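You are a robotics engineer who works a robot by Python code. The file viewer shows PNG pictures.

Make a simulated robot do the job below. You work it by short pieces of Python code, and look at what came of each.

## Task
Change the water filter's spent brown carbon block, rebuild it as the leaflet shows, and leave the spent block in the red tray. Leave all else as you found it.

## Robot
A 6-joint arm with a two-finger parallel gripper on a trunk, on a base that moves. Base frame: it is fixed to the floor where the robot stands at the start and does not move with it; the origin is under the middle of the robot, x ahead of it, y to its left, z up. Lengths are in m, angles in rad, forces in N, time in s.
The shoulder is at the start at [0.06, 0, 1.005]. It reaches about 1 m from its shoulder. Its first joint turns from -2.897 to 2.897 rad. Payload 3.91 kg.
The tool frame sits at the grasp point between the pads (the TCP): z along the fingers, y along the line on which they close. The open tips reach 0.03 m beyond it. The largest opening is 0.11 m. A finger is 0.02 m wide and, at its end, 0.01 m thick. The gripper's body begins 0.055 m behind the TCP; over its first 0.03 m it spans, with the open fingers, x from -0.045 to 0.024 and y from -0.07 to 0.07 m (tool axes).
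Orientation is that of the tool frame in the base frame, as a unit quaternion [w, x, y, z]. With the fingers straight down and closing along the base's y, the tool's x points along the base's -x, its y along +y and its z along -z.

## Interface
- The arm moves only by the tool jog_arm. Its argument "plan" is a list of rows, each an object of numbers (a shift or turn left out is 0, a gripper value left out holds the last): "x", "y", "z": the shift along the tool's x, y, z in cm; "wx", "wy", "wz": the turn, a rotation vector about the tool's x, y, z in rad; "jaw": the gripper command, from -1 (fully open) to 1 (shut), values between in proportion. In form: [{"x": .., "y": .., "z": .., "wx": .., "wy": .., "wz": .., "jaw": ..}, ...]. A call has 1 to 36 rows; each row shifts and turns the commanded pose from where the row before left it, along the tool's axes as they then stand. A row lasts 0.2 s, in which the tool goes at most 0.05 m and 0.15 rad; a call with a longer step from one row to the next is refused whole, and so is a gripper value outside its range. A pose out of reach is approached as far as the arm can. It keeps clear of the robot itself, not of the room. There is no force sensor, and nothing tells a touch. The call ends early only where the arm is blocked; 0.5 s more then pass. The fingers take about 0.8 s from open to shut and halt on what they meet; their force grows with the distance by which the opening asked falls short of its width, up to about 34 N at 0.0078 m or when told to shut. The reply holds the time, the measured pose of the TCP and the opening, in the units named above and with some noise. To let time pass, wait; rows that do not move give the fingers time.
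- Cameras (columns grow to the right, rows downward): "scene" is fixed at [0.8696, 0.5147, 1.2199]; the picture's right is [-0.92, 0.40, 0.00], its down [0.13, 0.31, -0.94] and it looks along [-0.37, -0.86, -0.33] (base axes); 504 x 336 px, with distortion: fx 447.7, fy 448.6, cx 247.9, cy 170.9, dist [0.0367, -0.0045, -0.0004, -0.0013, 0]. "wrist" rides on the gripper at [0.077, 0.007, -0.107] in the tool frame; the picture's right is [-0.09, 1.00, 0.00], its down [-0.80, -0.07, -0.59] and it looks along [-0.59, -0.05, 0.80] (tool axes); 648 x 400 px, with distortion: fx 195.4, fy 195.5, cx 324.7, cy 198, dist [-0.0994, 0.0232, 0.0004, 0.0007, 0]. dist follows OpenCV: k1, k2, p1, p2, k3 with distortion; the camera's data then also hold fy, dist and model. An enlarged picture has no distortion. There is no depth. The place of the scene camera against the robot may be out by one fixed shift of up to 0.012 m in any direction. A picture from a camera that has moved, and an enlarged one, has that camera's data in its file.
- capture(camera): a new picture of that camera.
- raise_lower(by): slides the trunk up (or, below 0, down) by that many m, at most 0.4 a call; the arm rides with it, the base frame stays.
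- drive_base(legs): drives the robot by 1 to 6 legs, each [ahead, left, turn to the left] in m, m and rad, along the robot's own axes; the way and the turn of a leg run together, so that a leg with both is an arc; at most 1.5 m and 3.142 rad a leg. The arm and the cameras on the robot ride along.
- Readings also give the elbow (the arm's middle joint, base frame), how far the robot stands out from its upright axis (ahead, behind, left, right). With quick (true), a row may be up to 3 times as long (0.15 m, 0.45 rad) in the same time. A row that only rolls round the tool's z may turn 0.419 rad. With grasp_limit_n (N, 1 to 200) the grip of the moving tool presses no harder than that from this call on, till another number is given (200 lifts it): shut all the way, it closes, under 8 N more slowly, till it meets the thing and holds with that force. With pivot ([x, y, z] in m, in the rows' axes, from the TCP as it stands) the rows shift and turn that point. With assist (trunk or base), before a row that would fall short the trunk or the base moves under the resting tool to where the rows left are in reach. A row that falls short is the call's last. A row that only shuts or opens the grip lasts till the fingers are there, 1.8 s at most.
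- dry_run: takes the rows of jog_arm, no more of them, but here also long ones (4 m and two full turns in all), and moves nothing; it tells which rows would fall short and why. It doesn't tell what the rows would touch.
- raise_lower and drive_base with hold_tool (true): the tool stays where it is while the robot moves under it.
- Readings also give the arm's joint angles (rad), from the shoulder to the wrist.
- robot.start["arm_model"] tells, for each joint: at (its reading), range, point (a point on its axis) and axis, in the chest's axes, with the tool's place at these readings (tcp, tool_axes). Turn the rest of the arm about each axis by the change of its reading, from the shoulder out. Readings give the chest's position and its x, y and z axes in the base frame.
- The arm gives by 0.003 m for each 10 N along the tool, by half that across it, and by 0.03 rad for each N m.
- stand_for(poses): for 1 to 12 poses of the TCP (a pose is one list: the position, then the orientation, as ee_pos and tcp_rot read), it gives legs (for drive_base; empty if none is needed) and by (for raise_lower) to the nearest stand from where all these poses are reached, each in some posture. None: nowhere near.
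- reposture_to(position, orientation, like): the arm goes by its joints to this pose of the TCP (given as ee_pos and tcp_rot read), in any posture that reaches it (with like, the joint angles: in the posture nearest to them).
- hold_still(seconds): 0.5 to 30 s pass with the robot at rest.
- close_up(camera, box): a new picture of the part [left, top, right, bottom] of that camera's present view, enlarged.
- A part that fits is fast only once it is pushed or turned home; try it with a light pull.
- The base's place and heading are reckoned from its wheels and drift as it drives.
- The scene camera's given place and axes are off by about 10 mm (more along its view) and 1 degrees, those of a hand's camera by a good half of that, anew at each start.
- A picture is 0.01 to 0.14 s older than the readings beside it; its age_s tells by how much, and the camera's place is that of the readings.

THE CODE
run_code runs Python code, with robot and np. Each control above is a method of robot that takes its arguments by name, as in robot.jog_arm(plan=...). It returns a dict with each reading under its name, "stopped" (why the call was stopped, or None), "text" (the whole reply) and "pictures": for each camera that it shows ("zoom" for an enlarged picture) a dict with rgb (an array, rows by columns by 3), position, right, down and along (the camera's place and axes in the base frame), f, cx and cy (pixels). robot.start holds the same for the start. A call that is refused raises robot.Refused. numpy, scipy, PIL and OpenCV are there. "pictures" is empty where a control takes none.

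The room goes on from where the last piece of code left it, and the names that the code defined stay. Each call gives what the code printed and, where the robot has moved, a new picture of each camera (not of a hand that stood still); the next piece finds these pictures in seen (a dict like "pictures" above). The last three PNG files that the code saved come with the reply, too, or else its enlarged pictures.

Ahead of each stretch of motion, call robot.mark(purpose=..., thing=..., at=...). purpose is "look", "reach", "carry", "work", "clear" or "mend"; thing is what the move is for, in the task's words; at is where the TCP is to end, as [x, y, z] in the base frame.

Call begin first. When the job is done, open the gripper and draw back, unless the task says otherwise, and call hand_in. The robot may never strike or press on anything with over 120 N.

Request:
begin()

```text
The code runs in /workdir/runs/start0.
time: 0.0
ee_pos: [0.4697, 0.1824, 0.9755]
tcp_rot: [0.001, 0.0, 1.0, 0.0]
width: 0.1099
joint angles: [-0.564, 0.494, 0.0, 1.614, 0.0, 1.033, 0.564]
elbow: [0.1935, 0.0862, 1.4075]
trunk travel left (down, up): [-0.42, 0.12]
robot x, y, heading: [0.0026, 0.0021, 0.004]
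stands out: [0.52, 0.28, 0.293, 0.28]
chest position: [0.0014, 0.0017, 1.0061]
chest axes: [[1.0, 0.0, -0.0008], [0.0, 1.0, -0.0007], [0.0008, 0.0007, 1.0]]
at 0 s; pictures: scene, wrist
```

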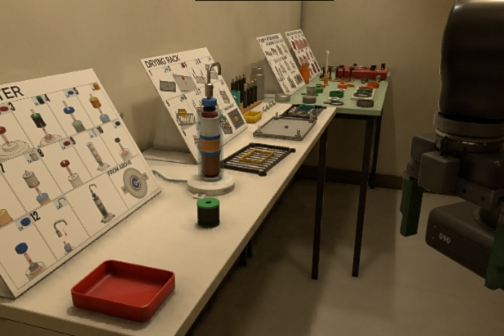

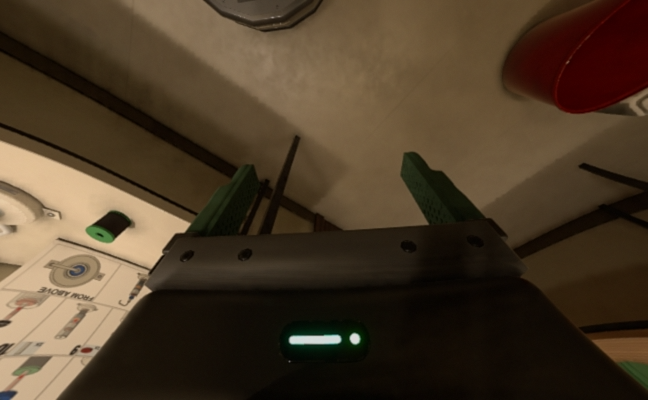

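```python
import json
print({k:v for k,v in robot.start.items() if k not in('pictures',)})
for k,p in robot.start['pictures'].items():
    print(k,{a:b for a,b in p.items() if a!='rgb'})
from PIL import Image
r=robot.close_up(camera='scene',box=[0,60,170,300])
Image.fromarray(r['pictures']['zoom']['rgb']).save('a.png')
print(r['pictures']['zoom']['rgb'].shape)
r=robot.close_up(camera='scene',box=[160,50,260,240])
Image.fromarray(r['pictures']['zoom']['rgb']).save('b.png')
print(r['text'])
```

```text
{'stopped': None, 'text': 'time: 0.0\nee_pos: [0.4697, 0.1824, 0.9755]\ntcp_rot: [0.001, 0.0, 1.0, 0.0]\nwidth: 0.1099\njoint angles: [-0.564, 0.494, 0.0, 1.614, 0.0, 1.033, 0.564]\nelbow: [0.1935, 0.0862, 1.4075]\ntrunk travel left (down, up): [-0.42, 0.12]\nrobot x, y, heading: [0.0026, 0.0021, 0.004]\nstands out: [0.52, 0.28, 0.293, 0.28]\nchest position: [0.0014, 0.0017, 1.0061]\nchest axes: [[1.0, 0.0, -0.0008], [0.0, 1.0, -0.0007], [0.0008, 0.0007, 1.0]]', 'time': 0.0, 'ee_pos': [0.4697, 0.1824, 0.9755], 'tcp_rot': [0.001, 0.0, 1.0, 0.0], 'width': 0.1099, 'joint angles': [-0.564, 0.494, 0.0, 1.614, 0.0, 1.033, 0.564], 'elbow': [0.1935, 0.0862, 1.4075], 'trunk travel left (down, up)': [-0.42, 0.12], 'robot x, y, heading': [0.0026, 0.0021, 0.004], 'stands out': [0.52, 0.28, 0.293, 0.28], 'chest position': [0.0014, 0.0017, 1.0061], 'chest axes': [[1.0, 0.0, -0.0008], [0.0, 1.0, -0.0007], [0.0008, 0.0007, 1.0]], 'arm_model': {'at': [-0.56322, 0.49323, 0.0, 1.6146, -0.00035, 1.03358, 0.56374], 'range': [[-2.86234, 2.86234], [-1.46608, 2.05949], [0.0, 0.0], [0.03491, 2.6529], [-2.86234, 2.86234], [-2.00713, 2.00713], [-3.00197, 3.00197]], 'point': [[0.0594, -0.0006, -0.1798], [0.0592, -0.0007, 0.0002], [0.1108, 0.0318, 0.1138], [0.1939, 0.0842, 0.4027], [0.256, 0.1235, 0.3009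], [0.4687, 0.1808, 0.1759], [0.4688, 0.1809, 0.1059]], 'axis': [[0.0008, 0.0007, -1.0], [-0.5339, 0.8455, 0.0002], [0.0, 0.0, 0.0], [-0.5339, 0.8455, 0.0002], [0.7269, 0.4591, -0.5108], [-0.5341, 0.8455, -0.0001], [0.001, 0.0005, -1.0]], 'slides': [False, False, False, False, False, False, False], 'tcp': [0.4689, 0.1809, -0.0291], 'tool_axes': [[-1.0, 0.0004, -0.001], [0.0004, 1.0, 0.0005], [0.001, 0.0005, -1.0]]}}
scene {'position': array([0.8696, 0.5147, 1.2199]), 'right': array([-0.918 ,  0.3966,  0.    ]), 'down': array([ 0.1327,  0.3073, -0.9423]), 'along': array([-0.3737, -0.865 , -0.3347]), 'f': 447.7, 'cx': 247.9, 'cy': 170.9, 'fy': 448.6, 'dist': array([ 0.0367, -0.0045, -0.0004, -0.0013,  0.    ]), 'model': 'radial', 'age_s': 0.028}
wrist {'position': array([0.393 , 0.1893, 1.0818]), 'right': array([ 8.760e-02,  9.962e-01, -4.000e-04]), 'down': array([ 0.8011, -0.0701,  0.5943]), 'along': array([ 0.592 , -0.0523, -0.8042]), 'f': 195.4, 'cx': 324.7, 'cy': 198.0, 'fy': 195.5, 'dist': array([-0.0994,  0.0232,  0.0004,  0.0007,  0.    ]), 'model': 'radial', 'age_s': 0.043}
(332, 504, 3)
1.75 times; it has an f, cx and cy of its own
at 0 s; pictures: a.png, b.png
```

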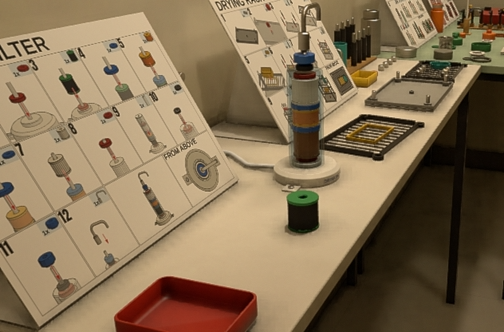

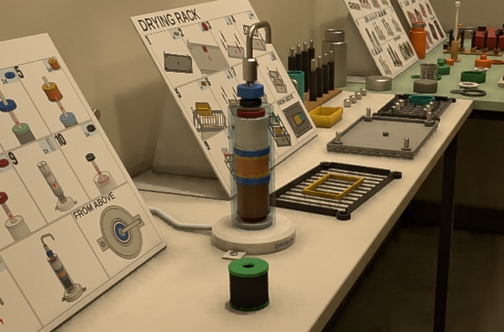

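```python
def zoom(cam,box,name=None,scale=2):
    r=robot.close_up(camera=cam,box=box)
    p=r['pictures']['zoom']
    im=Image.fromarray(p['rgb'])
    if name:
        im.resize((im.width*scale,im.height*scale),Image.BICUBIC).save(name)
    return p
z1=zoom('scene',[0,70,126,154],'a.png')
z2=zoom('scene',[0,140,165,250],'b.png')
z3=zoom('scene',[0,200,126,284],'c.png')
```

```text
at 0 s; pictures: a.png, b.png, c.png
```

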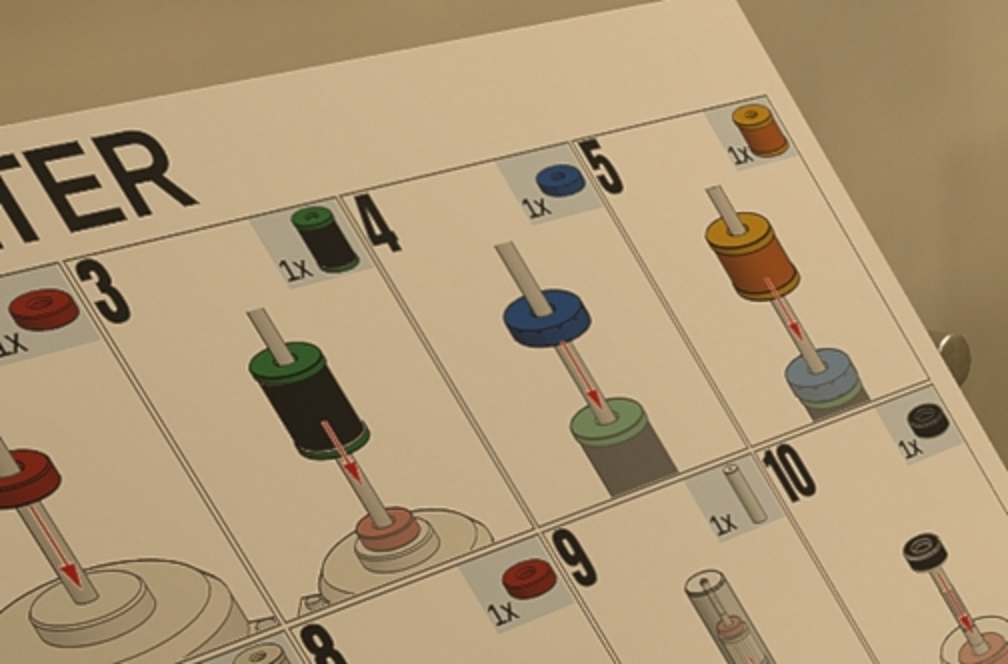

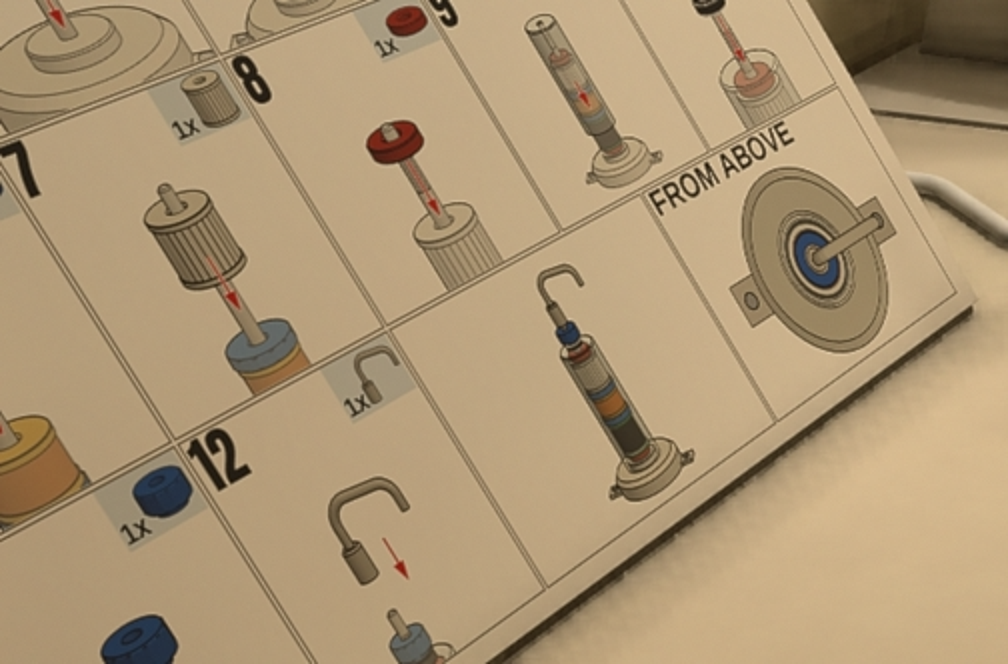

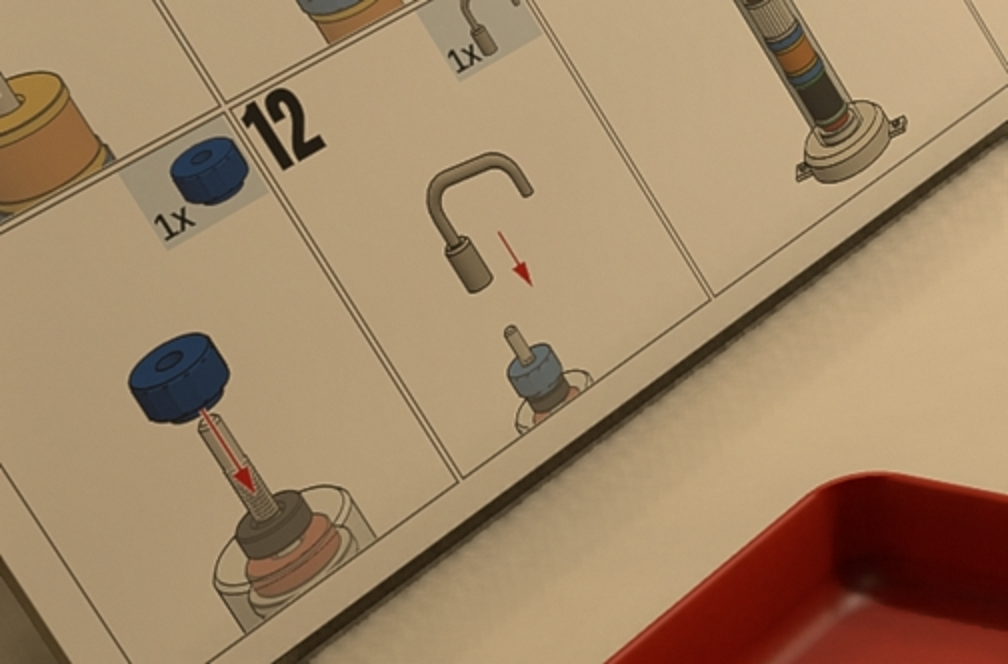

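```python
z4=zoom('scene',[168,56,252,112],'a.png')
z5=zoom('scene',[168,100,252,156],'b.png')
z6=zoom('scene',[150,150,270,230],'c.png')
```

```text
at 0 s; pictures: a.png, b.png, c.png
```

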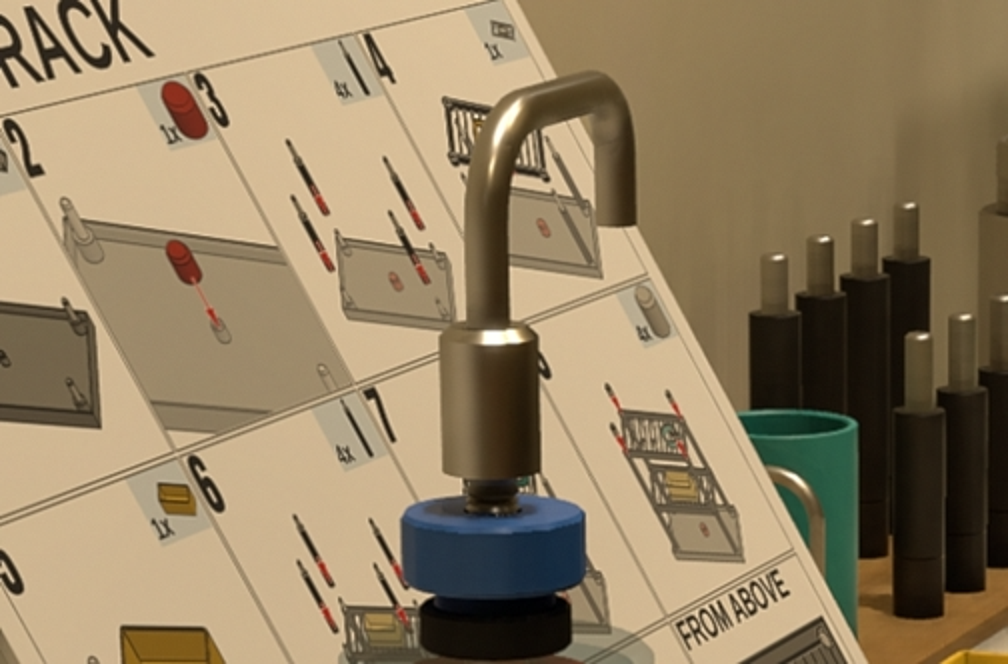

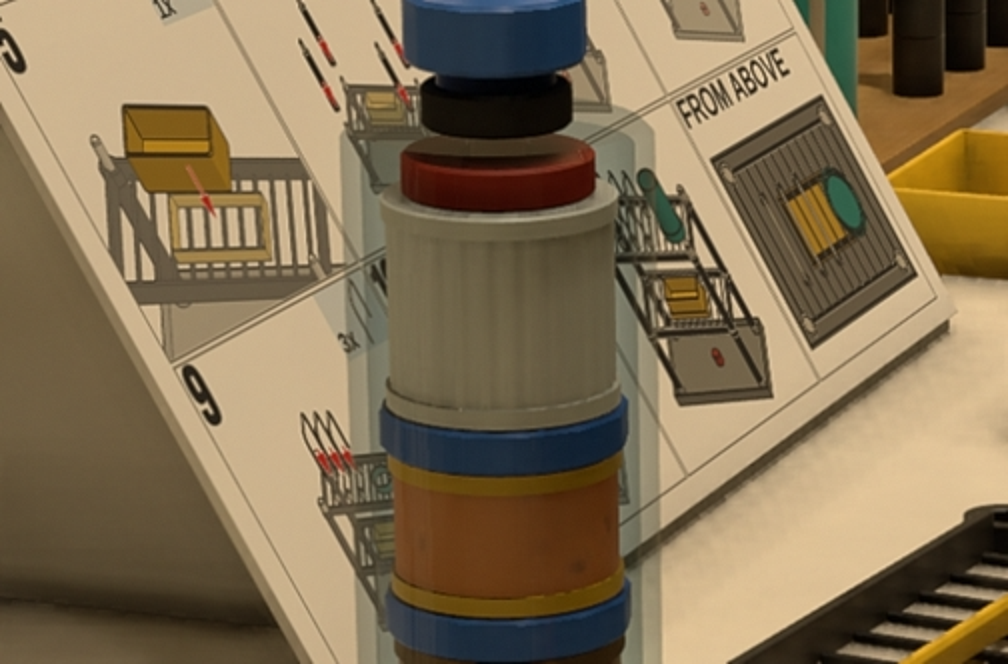

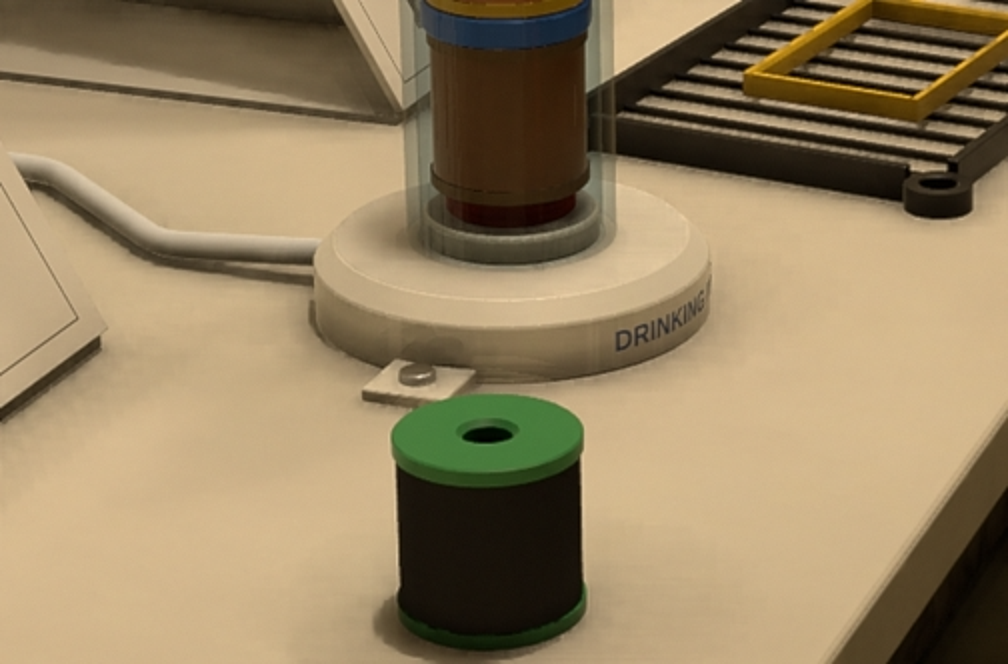

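```python
import cv2
from scipy.spatial.transform import Rotation as Rot
def ray(p,u,v):
    fx=p['f']; fy=p.get('fy',fx)
    if 'dist' in p and p['dist'] is not None:
        K=np.array([[fx,0,p['cx']],[0,fy,p['cy']],[0,0,1]])
        x,y=cv2.undistortPointsIter(np.array([[[u,v]]],float),K,np.array(p['dist'],float),None,None,(cv2.TERM_CRITERIA_COUNT|cv2.TERM_CRITERIA_EPS,100,1e-10))[0,0]
    else:
        x=(u-p['cx'])/fx;y=(v-p['cy'])/fy
    d=np.array(p['along'])+x*np.array(p['right'])+y*np.array(p['down'])
    return np.array(p['position'],float),d/np.linalg.norm(d)
def proj(p,X):
    X=np.atleast_2d(X)-np.array(p['position'])
    x=X@np.array(p['right']);y=X@np.array(p['down']);z=X@np.array(p['along'])
    x=x/z;y=y/z
    if 'dist' in p and p['dist'] is not None:
        k1,k2,p1,p2,k3=p['dist'];r2=x*x+y*y;c=1+k1*r2+k2*r2**2+k3*r2**3
        x,y=x*c+2*p1*x*y+p2*(r2+2*x*x),y*c+p1*(r2+2*y*y)+2*p2*x*y
    return np.stack([p['cx']+p['f']*x,p['cy']+p.get('fy',p['f'])*y],1)
def tri(rays):
    A=np.zeros((3,3));b=np.zeros(3)
    for o,d in rays:
        M=np.eye(3)-np.outer(d,d);A+=M;b+=M@o
    X=np.linalg.solve(A,b)
    return X,[np.linalg.norm(np.cross(X-o,d)) for o,d in rays]
def onz(p,u,v,z):
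    o,d=ray(p,u,v);return o+d*(z-o[2])/d[2]
S0=robot.start['pictures']['scene'];W0=robot.start['pictures']['wrist']
print({a:b for a,b in z6.items() if a!='rgb'})
w1=zoom('wrist',[0,170,162,270],'a.png')
w2=zoom('wrist',[0,230,200,400],'b.png')
print({a:b for a,b in w1.items() if a!='rgb'},w1['rgb'].shape)
```

```text
{'position': array([0.8696, 0.5147, 1.2199]), 'right': array([-0.918 ,  0.3966,  0.    ]), 'down': array([ 0.1327,  0.3073, -0.9423]), 'along': array([-0.3737, -0.865 , -0.3347]), 'f': 1860.2, 'cx': 408.8, 'cy': 86.6, 'age_s': 0.028}
{'position': array([0.393 , 0.1893, 1.0818]), 'right': array([ 8.760e-02,  9.962e-01, -4.000e-04]), 'down': array([ 0.8011, -0.0701,  0.5943]), 'along': array([ 0.592 , -0.0523, -0.8042]), 'f': 694.0, 'cx': 1260.4, 'cy': 111.9, 'age_s': 0.043} (398, 648, 3)
at 0 s; pictures: a.png, b.png
```

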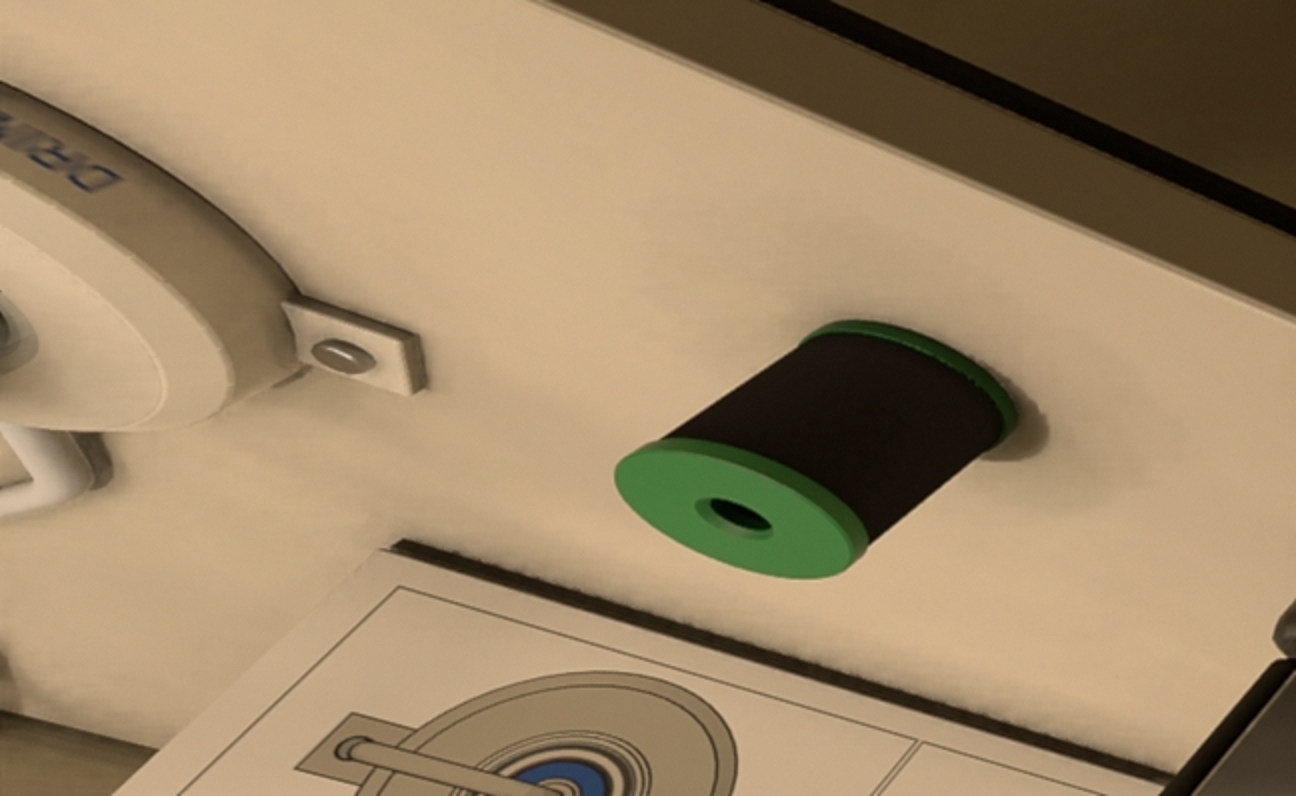

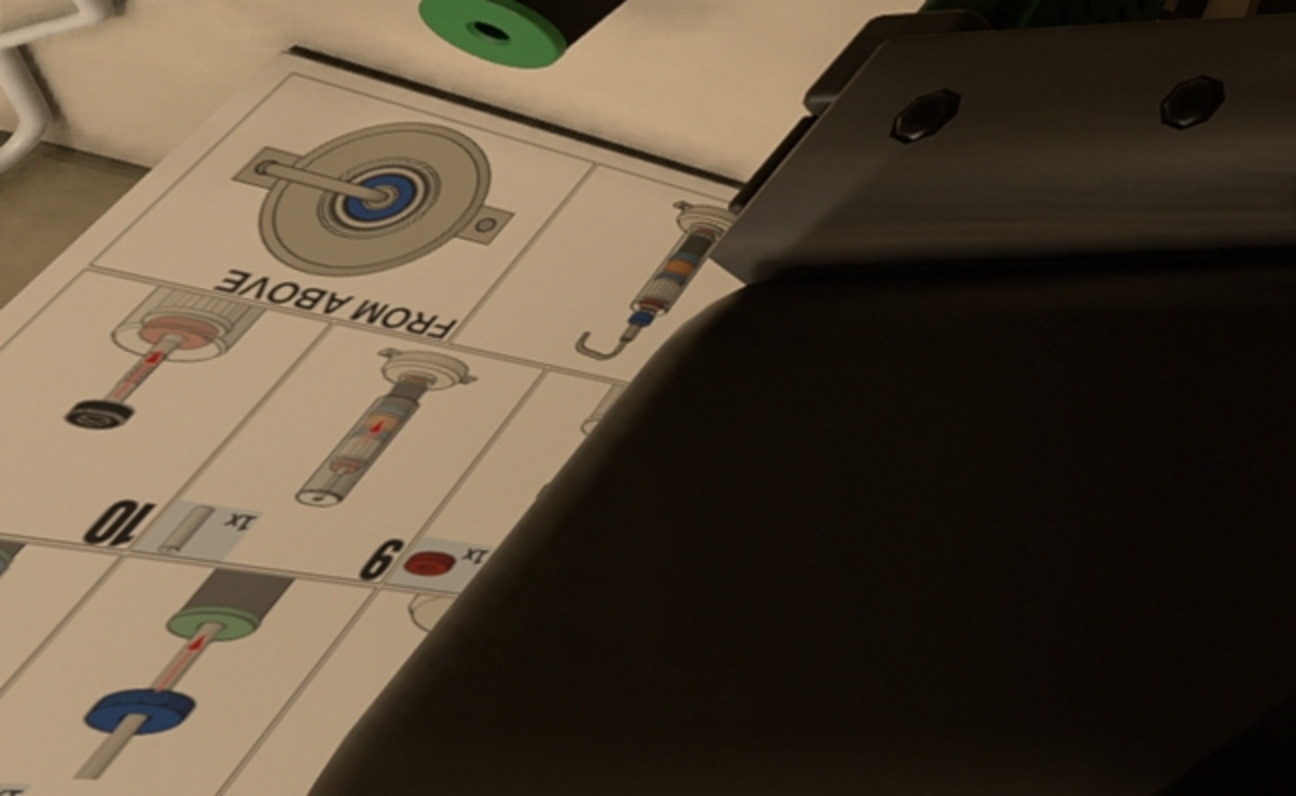

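```python
def R2(p,u,v): return ray(p,(u-0.5)/2,(v-0.5)/2)
G,e=tri([R2(z6,487,431),R2(w1,735,517)]);print('green top',G,e)
Sc,e=tri([R2(z6,418,374),R2(w1,343,356)]);print('screw',Sc,e)
X,e=tri([R2(z6,106,329),R2(w1,382,549)]);print('leaflet corner',X,e)
X,e=tri([R2(z6,100,346),R2(w1,403,540)]);print('leaflet corner b',X,e)
X,e=tri([R2(z6,362,399),R2(w1,427,388)]);print('tab corner',X,e)
```

```text
green top [ 0.61476864 -0.27403721  0.85502807] [np.float64(0.005545355496990076), np.float64(0.0055453554969900135)]
screw [ 0.58954073 -0.41355724  0.81131375] [np.float64(0.0065091966481573005), np.float64(0.006509196648157228)]
leaflet corner [ 0.66210336 -0.48284691  0.81062107] [np.float64(0.006725073280369833), np.float64(0.006725073280369924)]
leaflet corner b [ 0.66383657 -0.48456634  0.80525102] [np.float64(0.006440740421742162), np.float64(0.006440740421742201)]
tab corner [ 0.60601728 -0.41351403  0.80635893] [np.float64(0.006643089316575154), np.float64(0.006643089316575102)]
at 0 s; pictures: none, as the robot has not moved
```

```python
ZT=0.80
s=robot.capture(camera='scene')['pictures']['scene']
Image.fromarray(s['rgb']).resize((1512,1008),Image.BICUBIC).save('a.png')
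for name,uv in dict(edge1=(180,335),edge2=(250,232),edge3=(300,160),edge4=(336,107),leafL=(14,298),leafR=(162,191),trayA=(75,303),trayB=(145,322),trayC=(172,290),base=(211,188),green=(208,222),rackA=(262,176),rackB=(221,170),rackC=(295,152)).items():
    print(name,onz(S0,*uv,ZT).round(3))
for uv in [(550,0),(1290,315)]:
    o,d=R2(w1,*uv);print(o+d*(ZT-o[2])/d[2])
```

```text
edge1 [0.754 0.011 0.8  ]
edge2 [ 0.543 -0.23   0.8  ]
edge3 [ 0.218 -0.598  0.8  ]
edge4 [-0.329 -1.223  0.8  ]
leafL [ 0.965 -0.175  0.8  ]
leafR [ 0.656 -0.518  0.8  ]
trayA [ 0.881 -0.124  0.8  ]
trayB [ 0.792 -0.036  0.8  ]
trayC [ 0.738 -0.097  0.8  ]
base [ 0.538 -0.489  0.8  ]
green [ 0.607 -0.307  0.8  ]
rackA [ 0.382 -0.517  0.8  ]
rackB [ 0.467 -0.607  0.8  ]
rackC [ 0.192 -0.676  0.8  ]
[ 0.49891081 -0.26670037  0.8       ]
[ 0.60172751 -0.15718545  0.8       ]
at 0 s; pictures: a.png
```

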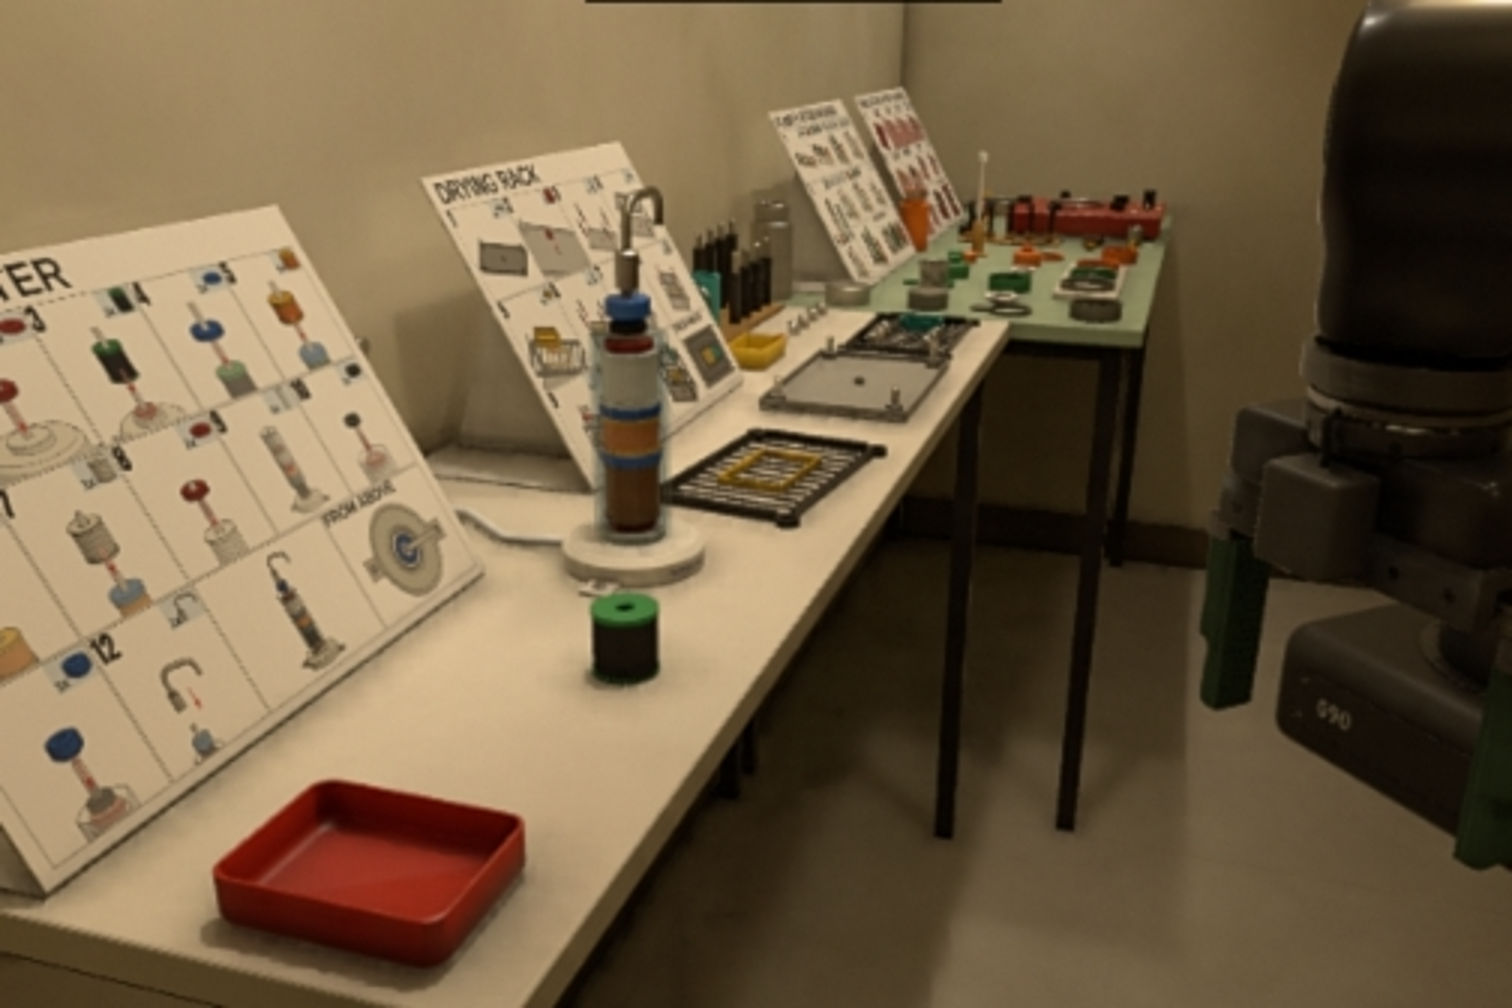

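```python
ang=np.arctan2(-0.660,0.752)
N=np.array([np.cos(ang),np.sin(ang),0]);T=np.array([-np.sin(ang),np.cos(ang),0]);Z=np.array([0,0,1.])
def tb(n,t,z): return n*N+t*T+z*Z
def totb(X): X=np.array(X);return np.array([X@N,X@T,X[2]])
def onaxis(p,u,v,A,s=2):
    # point of the ray nearest (in plan) to the vertical through A
    o,d=ray(p,(u-(s-1)/2)/s,(v-(s-1)/2)/s)
    k=((np.array(A[:2])-o[:2])@d[:2])/(d[:2]@d[:2]);return o+k*d
o,d=R2(z6,512,243);A=o+d*(0.829-o[2])/d[2];print(A,totb(A))
for nm,p,l,r in [('spout top',z4,(466,200),(510,200)),('collar top',z4,(440,340),(540,340)),('collar bot',z4,(443,468),(541,468)),('rod',z4,(468,500),(518,500)),('nut top',z4,(401,515),(586,515)),('nut bot',z4,(403,575),(586,575)),('washer top',z4,(420,605),(571,605)),('washer bot',z4,(421,643),(572,643)),
 ('hous top',z5,(342,138),(655,132)),('red top',z5,(400,160),(595,157)),('red bot',z5,(401,190),(596,187)),('pleat top',z5,(381,197),(618,193)),('pleat bot',z5,(386,405),(622,400)),('blue top',z5,(380,408),(628,403)),('blue bot',z5,(381,440),(628,435)),('or bot',z5,(390,590),(625,586)),('blue2 top',z5,(385,592),(630,590)),('blue2 bot',z5,(386,625),(630,622)),
 ('brown bot',z6,(430,180),(590,178)),('red0',z6,(446,208),(576,207)),('boss top',z6,(427,212),(599,210)),('hous bot',z6,(408,240),(616,238)),('base bot',z6,(315,315),(711,308))]:
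    a=onaxis(p,*l,A);b=onaxis(p,*r,A);print(nm,'z %.4f  dia %.4f'%((a[2]+b[2])/2,np.linalg.norm(a-b)),totb((a+b)/2).round(4))
print(onaxis(z4,590,70,A))
f1=zoom('scene',[380,120,504,300],'a.png')
f2=zoom('wrist',[150,130,530,260],'b.png')
```

```text
[ 0.54145835 -0.47506315  0.829     ] [7.20320848e-01 1.14958694e-04 8.29000000e-01]
spout top z 1.0877  dia 0.0084 [ 7.1860e-01 -6.0000e-04  1.0877e+00]
collar top z 1.0610  dia 0.0193 [ 7.189e-01 -4.000e-04  1.061e+00]
collar bot z 1.0362  dia 0.0191 [ 7.1920e-01 -2.0000e-04  1.0362e+00]
rod z 1.0299  dia 0.0097 [ 7.1930e-01 -3.0000e-04  1.0299e+00]
nut top z 1.0270  dia 0.0361 [ 7.191e-01 -1.000e-04  1.027e+00]
nut bot z 1.0152  dia 0.0358 [ 0.7192 -0.      1.0152]
washer top z 1.0092  dia 0.0296 [ 7.1930e-01 -1.0000e-04  1.0092e+00]
washer bot z 1.0016  dia 0.0297 [ 7.1930e-01 -1.0000e-04  1.0016e+00]
hous top z 0.9993  dia 0.0618 [7.188e-01 5.000e-04 9.993e-01]
red top z 0.9945  dia 0.0385 [7.194e-01 1.000e-04 9.945e-01]
red bot z 0.9884  dia 0.0386 [7.194e-01 1.000e-04 9.884e-01]
pleat top z 0.9871  dia 0.0470 [7.191e-01 2.000e-04 9.871e-01]
pleat bot z 0.9446  dia 0.0474 [7.194e-01 3.000e-04 9.446e-01]
blue top z 0.9440  dia 0.0498 [7.194e-01 4.000e-04 9.440e-01]
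blue bot z 0.9373  dia 0.0497 [7.195e-01 4.000e-04 9.373e-01]
or bot z 0.9056  dia 0.0478 [7.198e-01 5.000e-04 9.056e-01]
blue2 top z 0.9050  dia 0.0498 [7.198e-01 5.000e-04 9.050e-01]
blue2 bot z 0.8981  dia 0.0497 [7.199e-01 6.000e-04 8.981e-01]
brown bot z 0.8495  dia 0.0473 [7.201e-01 6.000e-04 8.495e-01]
red0 z 0.8404  dia 0.0385 [7.201e-01 4.000e-04 8.404e-01]
boss top z 0.8394  dia 0.0510 [7.195e-01 4.000e-04 8.394e-01]
hous bot z 0.8306  dia 0.0618 [0.7199 0.0009 0.8306]
base bot z 0.8084  dia 0.1181 [0.719  0.0032 0.8084]
[ 0.52077636 -0.46771968  1.1119185 ]
at 0 s; pictures: a.png, b.png
```

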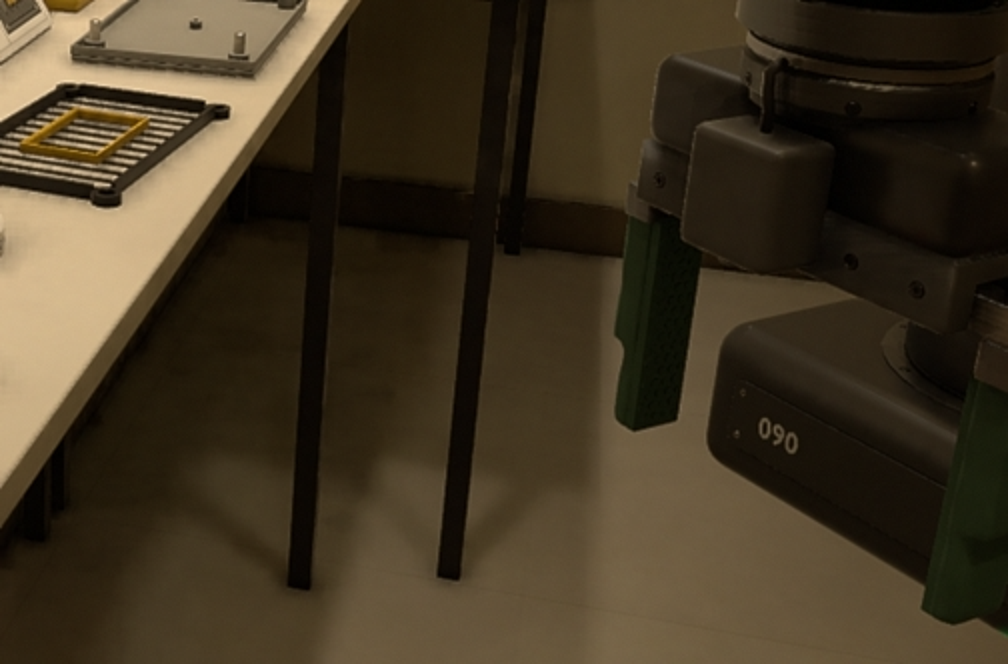

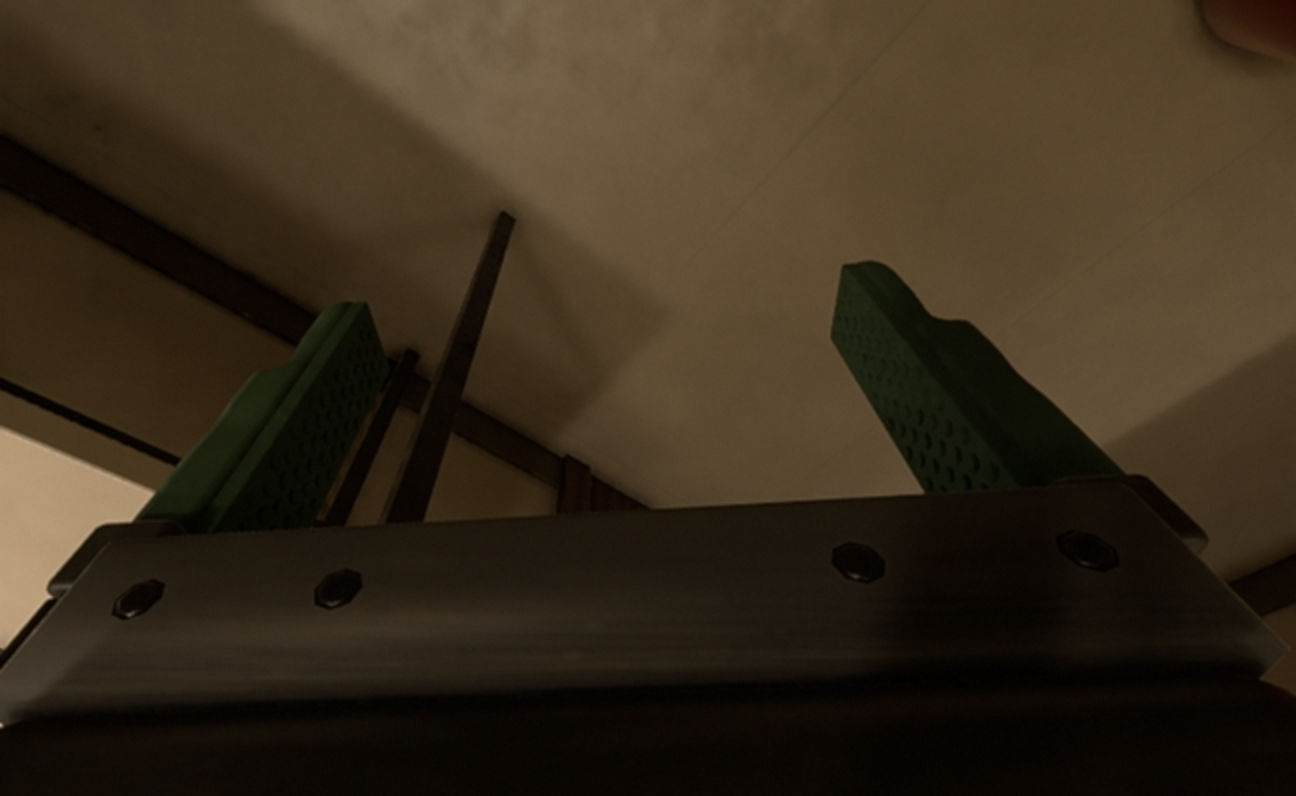

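```python
def q2R(q): return Rot.from_quat([q[1],q[2],q[3],q[0]]).as_matrix()
def R2q(R): q=Rot.from_matrix(R).as_quat();return [q[3],q[0],q[1],q[2]]
P0=np.array(robot.start['ee_pos']);R0=q2R(robot.start['tcp_rot'])
CAMR=R0.T@np.stack([W0['right'],W0['down'],W0['along']],1);CAMP=R0.T@(W0['position']-P0)
print(CAMR.round(4),CAMP)
for x,y in [(0.01,-0.055),(-0.01,-0.055),(0.01,0.055),(-0.01,0.055)]:
    X=P0+R0@np.array([x,y,0.03]);print(x,y,proj(f2,X)*2+0.5, proj(f1,X)*2+0.5)
am=robot.start['arm_model']
AT=np.array(am['at']);RNG=np.array(am['range']);PT=np.array(am['point']);AX=np.array(am['axis'])
def fk(q,chest=np.array([0.0014,0.0017,1.0061]),full=False):
    Rm=np.eye(3);t=np.zeros(3);pts=[]
    for i in range(7):
        pts.append(Rm@PT[i]+t+chest)
        if i==2: continue
        r=Rot.from_rotvec(AX[i]/np.linalg.norm(AX[i])*(q[i]-AT[i])).as_matrix()
        t=t+Rm@(PT[i]-r@PT[i]);Rm=Rm@r
    p=Rm@np.array(am['tcp'])+t+chest;R=Rm@np.array(am['tool_axes']).T
    return (p,R,np.array(pts)) if full else (p,R)
from scipy.optimize import least_squares
IDX=[0,1,3,4,5,6]
def ik(p,R,q0,chest=np.array([0.0014,0.0017,1.0061])):
    def f(x):
        q=np.zeros(7);q[IDX]=x;pp,RR=fk(q,chest)
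        return np.r_[pp-p,0.3*Rot.from_matrix(RR@R.T).as_rotvec(),1e-4*(x-np.array(q0)[IDX])]
    s=least_squares(f,np.array(q0)[IDX]);q=np.zeros(7);q[IDX]=s.x
    return q,np.linalg.norm(s.fun[:6])
def ori(yaw,tilt,camup=True):
    # yaw from the table normal (deg, left +), tilt below the level (deg)
    y=np.radians(yaw);th=np.radians(tilt)
    h=np.cos(y)*N+np.sin(y)*T
    z=np.cos(th)*h-np.sin(th)*Z;x=np.sin(th)*h+np.cos(th)*Z
    if not camup:x=-x
    return np.stack([x,np.cross(z,x),z],1)
q0=np.array(robot.start['joint angles'])
print(fk(q0))
for nm,p,R,g in [('spout',tb(0.70,0,1.05),ori(0,0,False),[.7,.6,0,1.8,0,-.8,0]),('lay',tb(0.74,0.2,0.84),ori(10,90,False),[.5,.8,0,1.4,0,.8,0]),('nut',tb(0.72,0,1.04),ori(0,90,False),[.7,.6,0,1.4,0,1,0]),
  ('side lo',tb(0.71,0,0.88),ori(35,30),[.7,.9,0,1.6,-1,-.6,-2]),('side hi',tb(0.71,0,1.1),ori(35,30),[.7,.6,0,1.6,-1.5,-.6,-2]),('side park',tb(0.62,0.1,0.84),ori(45,30),[.7,.9,0,1.6,-1,-.6,-2]),('tray',tb(0.68,0.45,0.85),ori(60,30),[.2,.9,0,1.6,-1,-.6,-2])]:
    q,e=ik(p,R,g);print(nm,q.round(2),round(e,4))
```

```text
[[-8.760e-02 -8.023e-01 -5.904e-01]
 [ 9.962e-01 -7.010e-02 -5.230e-02]
 [ 6.000e-04 -5.927e-01  8.054e-01]] [ 0.07648725  0.0069     -0.10645319]
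0.01 -0.055 [[370.05842437 316.54155352]] [[690.64399023 432.03763553]]
-0.01 -0.055 [[392.50071883 382.48184326]] [[645.71665218 442.81803481]]
0.01 0.055 [[814.81610475 281.00856251]] [[965.20228775 595.705093  ]]
-0.01 0.055 [[804.92806165 351.99119065]] [[915.62644462 611.20119394]]
(array([0.47041572, 0.18315532, 0.97680964]), array([[-9.99999875e-01,  5.86572836e-05,  1.18589174e-03],
       [ 5.93114404e-05,  9.99999730e-01,  9.73445289e-04],
       [-1.18603451e-03,  9.73115124e-04, -9.99999448e-01]]))
spout [ 0.67  0.74  0.    1.69  0.07 -0.86 -0.05] 0.0
lay [ 0.4   1.21  0.    0.68 -0.    1.25  0.14] 0.0
nut [ 0.68  0.93  0.    0.67 -0.    1.55  0.04] 0.0
side lo [ 0.95  1.    0.    1.57 -1.24 -0.75 -2.51] 0.0
side hi [ 1.01  0.66  0.    1.46 -1.79 -0.77 -1.84] 0.0
side park [ 0.8   1.    0.    1.82 -1.05 -0.86 -2.82] 0.0
tray [ 0.23  1.15  0.    1.32 -1.06 -0.55 -2.46] 0.0
at 0 s; pictures: none, as the robot has not moved
```

```python
from scipy.spatial.transform import Slerp
from scipy.ndimage import gaussian_filter1d
ST=dict(p=P0.copy(),R=R0.copy(),w=0.11,q=q0.copy(),chest=np.array(robot.start['chest position']))
LOG=[]
def w2j(w): return float(np.clip(1-w/0.055,-1,1))
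def rows_from(poses,p,R):
    rows=[]
    for (pp,RR,w) in poses:
        d=R.T@(pp-p)*100;rv=Rot.from_matrix(R.T@RR).as_rotvec()
        r=dict(x=d[0],y=d[1],z=d[2],wx=rv[0],wy=rv[1],wz=rv[2]);r={k:round(float(v),5) for k,v in r.items()}
        if w is not None:r['jaw']=round(w2j(w),4)
        rows.append(r);p,R=pp,RR
    return rows
def path(wps,blend=0.012,acc=0.016,vend=None):
    # wps: dicts p,R,w (opening, reached at the waypoint),v (m a row),wv (rad a row) ; corners are rounded
    P=[ST['p']];Rs=[ST['R']];Wd=[ST['w']];V=[];S=[0];usew=any('w' in k for k in wps)
    for k in wps:
        P.append(np.array(k.get('p',P[-1]),float));Rs.append(k.get('R',Rs[-1]));Wd.append(k.get('w',Wd[-1]))
        dl=np.linalg.norm(P[-1]-P[-2]);da=Rot.from_matrix(Rs[-2].T@Rs[-1]).magnitude()
        L=max(dl,da*0.04/k.get('wv',0.125),1e-4);S.append(S[-1]+L);V.append(k.get('v',0.04))
    S=np.array(S);ds=0.0005;n=max(int(S[-1]/ds)+1,3);s=np.linspace(0,S[-1],n);ds=s[1]
    Pd=np.stack([np.interp(s,S,np.array(P)[:,i]) for i in range(3)],1)
    Q=Slerp(S,Rot.from_matrix(np.array(Rs)))(s).as_quat()
    for i in range(1,n):
        if Q[i]@Q[i-1]<0:Q[i]*=-1
    Wn=np.interp(s,S,Wd)
    def sm(A):
        m=min(int(4*blend/ds)+1,n-1)
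        B=np.r_[2*A[0]-A[m:0:-1],A,2*A[-1]-A[-2:-m-2:-1]]
        return gaussian_filter1d(B,blend/ds,axis=0,truncate=2.5)[m:m+n]
    if blend>0 and len(wps)>1:
        Pd2=sm(Pd);Q2=sm(Q);Pd2[0]=Pd[0];Pd2[-1]=Pd[-1];Q2[0]=Q[0];Q2[-1]=Q[-1];Pd,Q=Pd2,Q2
    v=np.array([V[min(np.searchsorted(S,x,side='right')-1,len(V)-1)] for x in s])
    v[0]=min(v[0],0.002);v[-1]=min(v[-1],0.002)
    for i in range(1,n):v[i]=min(v[i],np.sqrt(v[i-1]**2+2*acc*ds))
    for i in range(n-2,-1,-1):v[i]=min(v[i],np.sqrt(v[i+1]**2+2*acc*ds))
    t=np.r_[0,np.cumsum(2*ds/(v[1:]+v[:-1]))];m=max(int(np.ceil(t[-1])),1)
    out=[]
    for tt in np.linspace(0,t[-1],m+1)[1:]:
        p=np.array([np.interp(tt,t,Pd[:,i]) for i in range(3)]);qq=np.array([np.interp(tt,t,Q[:,i]) for i in range(4)])
        out.append((p,Rot.from_quat(qq/np.linalg.norm(qq)).as_matrix(),float(np.interp(tt,t,Wn)) if usew else None))
    return out
def jpath(qb,w=None,step=0.042,astep=0.13):
    qa,_=ik(ST['p'],ST['R'],ST['q'],ST['chest'])
    for m in range(3,80):
        u=np.linspace(0,1,m+1);a=0.25
        vv=np.minimum(np.minimum((u[1:]+u[:-1])/2/a,(1-(u[1:]+u[:-1])/2)/a),1);u=np.r_[0,np.cumsum(vv)]/vv.sum()
        ps=[fk(qa+(qb-qa)*x,ST['chest']) for x in u]
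        if max(np.linalg.norm(a[0]-b[0]) for a,b in zip(ps,ps[1:]))<step and max(Rot.from_matrix(a[1].T@b[1]).magnitude() for a,b in zip(ps,ps[1:]))<astep:break
    return [(p,Rot.from_matrix(R).as_matrix(),None if w is None else ST['w']+(w-ST['w'])*x) for (p,R),x in zip(ps[1:],u[1:])]
def report(r):
    p=np.array(r['ee_pos']);R=q2R(r['tcp_rot']);ST['q']=np.array(r['joint angles']);ST['chest']=np.array(r['chest position']);ST['mp']=p;ST['mR']=R;ST['mw']=r['width']
    print('t %.1f'%r['time'],'stopped',r['stopped'],'| tcp(n,t,z)',totb(p).round(4),'err mm',(totb(p-ST['p'])*1000).round(1),'rot err',totb(Rot.from_matrix(R@ST['R'].T).as_rotvec()).round(4),'width',r['width'],'\n   q',r['joint angles'],'chest',r['chest position'])
def go(poses,**kw):
    assert len(poses)<=36,len(poses)
    r=robot.jog_arm(plan=rows_from(poses,ST['p'],ST['R']),**kw)
    ST['p'],ST['R']=poses[-1][0].copy(),poses[-1][1].copy()
    ws=[x[2] for x in poses if x[2] is not None]
    if ws:ST['w']=ws[-1]
    report(r);LOG.append(r)
    if r['stopped']: print(r['text']);raise RuntimeError('stopped')
    return r
def dry(poses):
    r=robot.dry_run(plan=rows_from(poses,ST['p'],ST['R']));print(len(poses),r['text'])
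def jcheck(poses):
    q=ST['q'];qs=[]
    for p,R,w in poses:q,e=ik(p,R,q,ST['chest']);qs.append(q)
    qs=np.array(qs);print('rows',len(poses),'min',qs.min(0).round(2),'max',qs.max(0).round(2),'step',np.abs(np.diff(qs,axis=0)).max(0).round(2));return qs
qpre,e=ik(tb(0.62,0,1.05),ori(-4,0,False),[.7,.6,0,1.8,0,-.8,0]);print(qpre)
ps=jpath(qpre,0.05)
for p,R,w in ps:print(totb(p).round(3),totb(R[:,2]).round(2))
dry(ps)
```

```text
[ 0.61902719  0.63328585  0.          1.90572694  0.20673794 -0.97828445
 -0.11773897]
[0.235 0.447 0.975] [ 0.    0.01 -1.  ]
[0.241 0.448 0.973] [ 0.01  0.03 -1.  ]
[0.252 0.448 0.97 ] [ 0.01  0.06 -1.  ]
[0.267 0.449 0.967] [ 0.03  0.1  -0.99]
[0.286 0.448 0.963] [ 0.05  0.15 -0.99]
[0.311 0.446 0.959] [ 0.08  0.21 -0.97]
[0.34  0.441 0.956] [ 0.13  0.27 -0.95]
[0.371 0.433 0.954] [ 0.18  0.33 -0.93]
[0.401 0.422 0.954] [ 0.25  0.38 -0.89]
[0.43  0.408 0.955] [ 0.32  0.42 -0.85]
[0.46  0.391 0.957] [ 0.39  0.44 -0.81]
[0.488 0.37  0.96 ] [ 0.47  0.46 -0.76]
[0.514 0.347 0.965] [ 0.55  0.46 -0.7 ]
[0.539 0.32  0.97 ] [ 0.62  0.45 -0.64]
[0.561 0.291 0.977] [ 0.7   0.42 -0.58]
[0.581 0.259 0.984] [ 0.77  0.39 -0.51]
[0.597 0.224 0.992] [ 0.83  0.34 -0.44]
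[0.611 0.188 1.001] [ 0.88  0.29 -0.37]
[0.62 0.15 1.01] [ 0.93  0.22 -0.3 ]
[0.626 0.11  1.02 ] [ 0.96  0.15 -0.22]
[0.627 0.077 1.029] [ 0.98  0.08 -0.15]
[0.627 0.049 1.037] [ 0.99  0.03 -0.1 ]
[0.624 0.027 1.042] [ 1.   -0.01 -0.05]
[0.622 0.012 1.047] [ 1.   -0.04 -0.02]
[0.621 0.003 1.049] [ 1.   -0.06 -0.01]
[ 0.62 -0.    1.05] [ 1.   -0.07 -0.  ]
26 every row is in reach
at 0 s; pictures: scene, wrist
```

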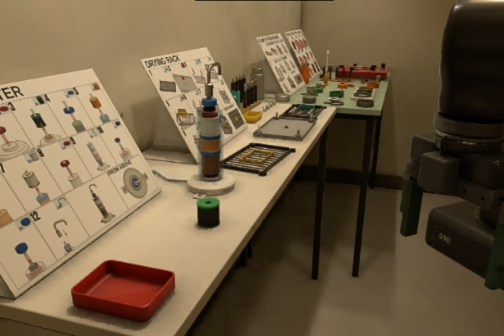

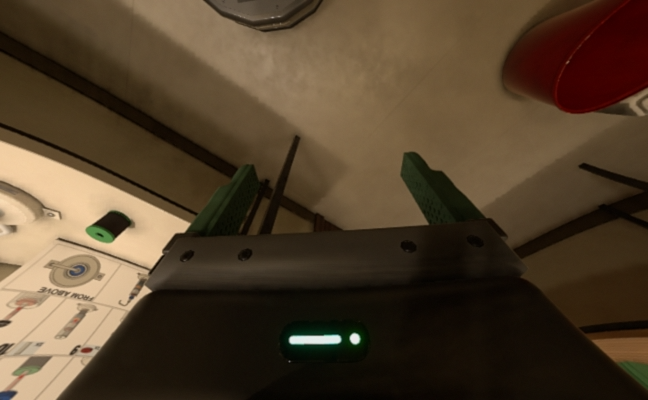

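```python
qm,e=ik(tb(0.55,0.03,1.0),ori(8,45,False),[.55,.6,0,1.8,0,-.1,0]);
def ik_plane(p,tilt,q0):
    def f(x):
        q=np.array([x[0],x[1],0,x[2],0,x[3],0]);pp,RR=fk(q,ST['chest']);return np.r_[pp-p,0.3*(RR[2,2]+np.sin(np.radians(tilt)))]
    s=least_squares(f,np.array(q0)[[0,1,3,5]]);x=s.x;return np.array([x[0],x[1],0,x[2],0,x[3],0])
qm=ik_plane(tb(0.55,0.03,1.0),40,[.55,.6,0,1.8,0,-.1,0]);print(qm)
ps=jpath(qm,0.05);print(len(ps));print(robot.dry_run(plan=rows_from(ps,ST['p'],ST['R']))['text'])
robot.mark(purpose='reach',thing='spout',at=ps[-1][0].tolist())
r=go(ps)
```

```text
[ 0.61235582  0.40607687  0.          1.94736941  0.         -0.08438638
  0.        ]
19
every row is in reach
t 4.8 stopped None | tcp(n,t,z) [0.5513 0.0291 1.0002] err mm [ 1.3 -0.9  0.2] rot err [-0.0007  0.0027  0.0034] width 0.0501 
   q [0.616, 0.405, 0.0, 1.953, -0.061, -0.086, 0.054] chest [0.0008, -0.0009, 1.0056]
at 5 s; pictures: scene, wrist
```

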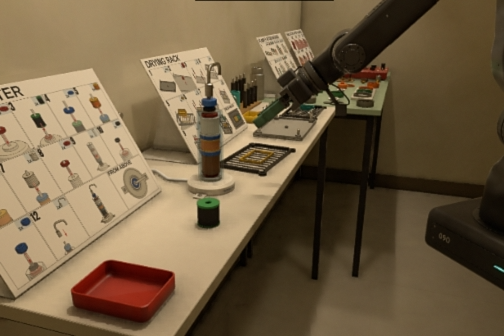

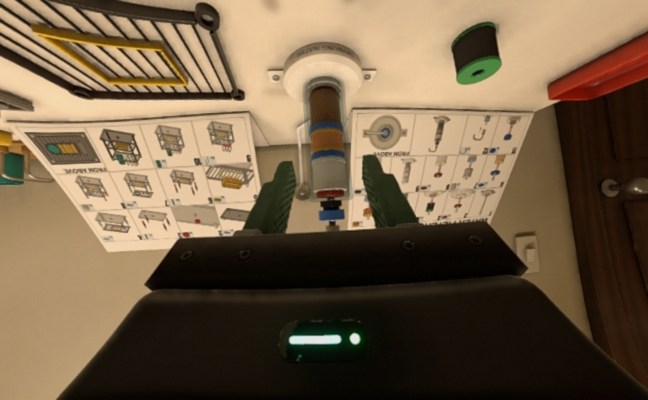

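```python
def snap(cam,box,name=None,scale=2,flip=False):
    r=robot.close_up(camera=cam,box=box);p=r['pictures']['zoom']
    p['tp']=ST['mp'].copy();p['tR']=ST['mR'].copy();p['cam']=cam
    im=Image.fromarray(p['rgb'])
    if name:
        im=im.resize((im.width*scale,im.height*scale),Image.BICUBIC)
        (im.rotate(180) if flip else im).save(name)
    return p
W1=seen['wrist'];S1=seen['scene'];TP1=(ST['mp'].copy(),ST['mR'].copy())
m1=snap('wrist',[345,100,545,230],'a.png')
m2=snap('wrist',[255,25,517,125],'b.png')
m3=snap('wrist',[250,130,412,235],'c.png')
```

```text
at 5 s; pictures: a.png, b.png, c.png
```

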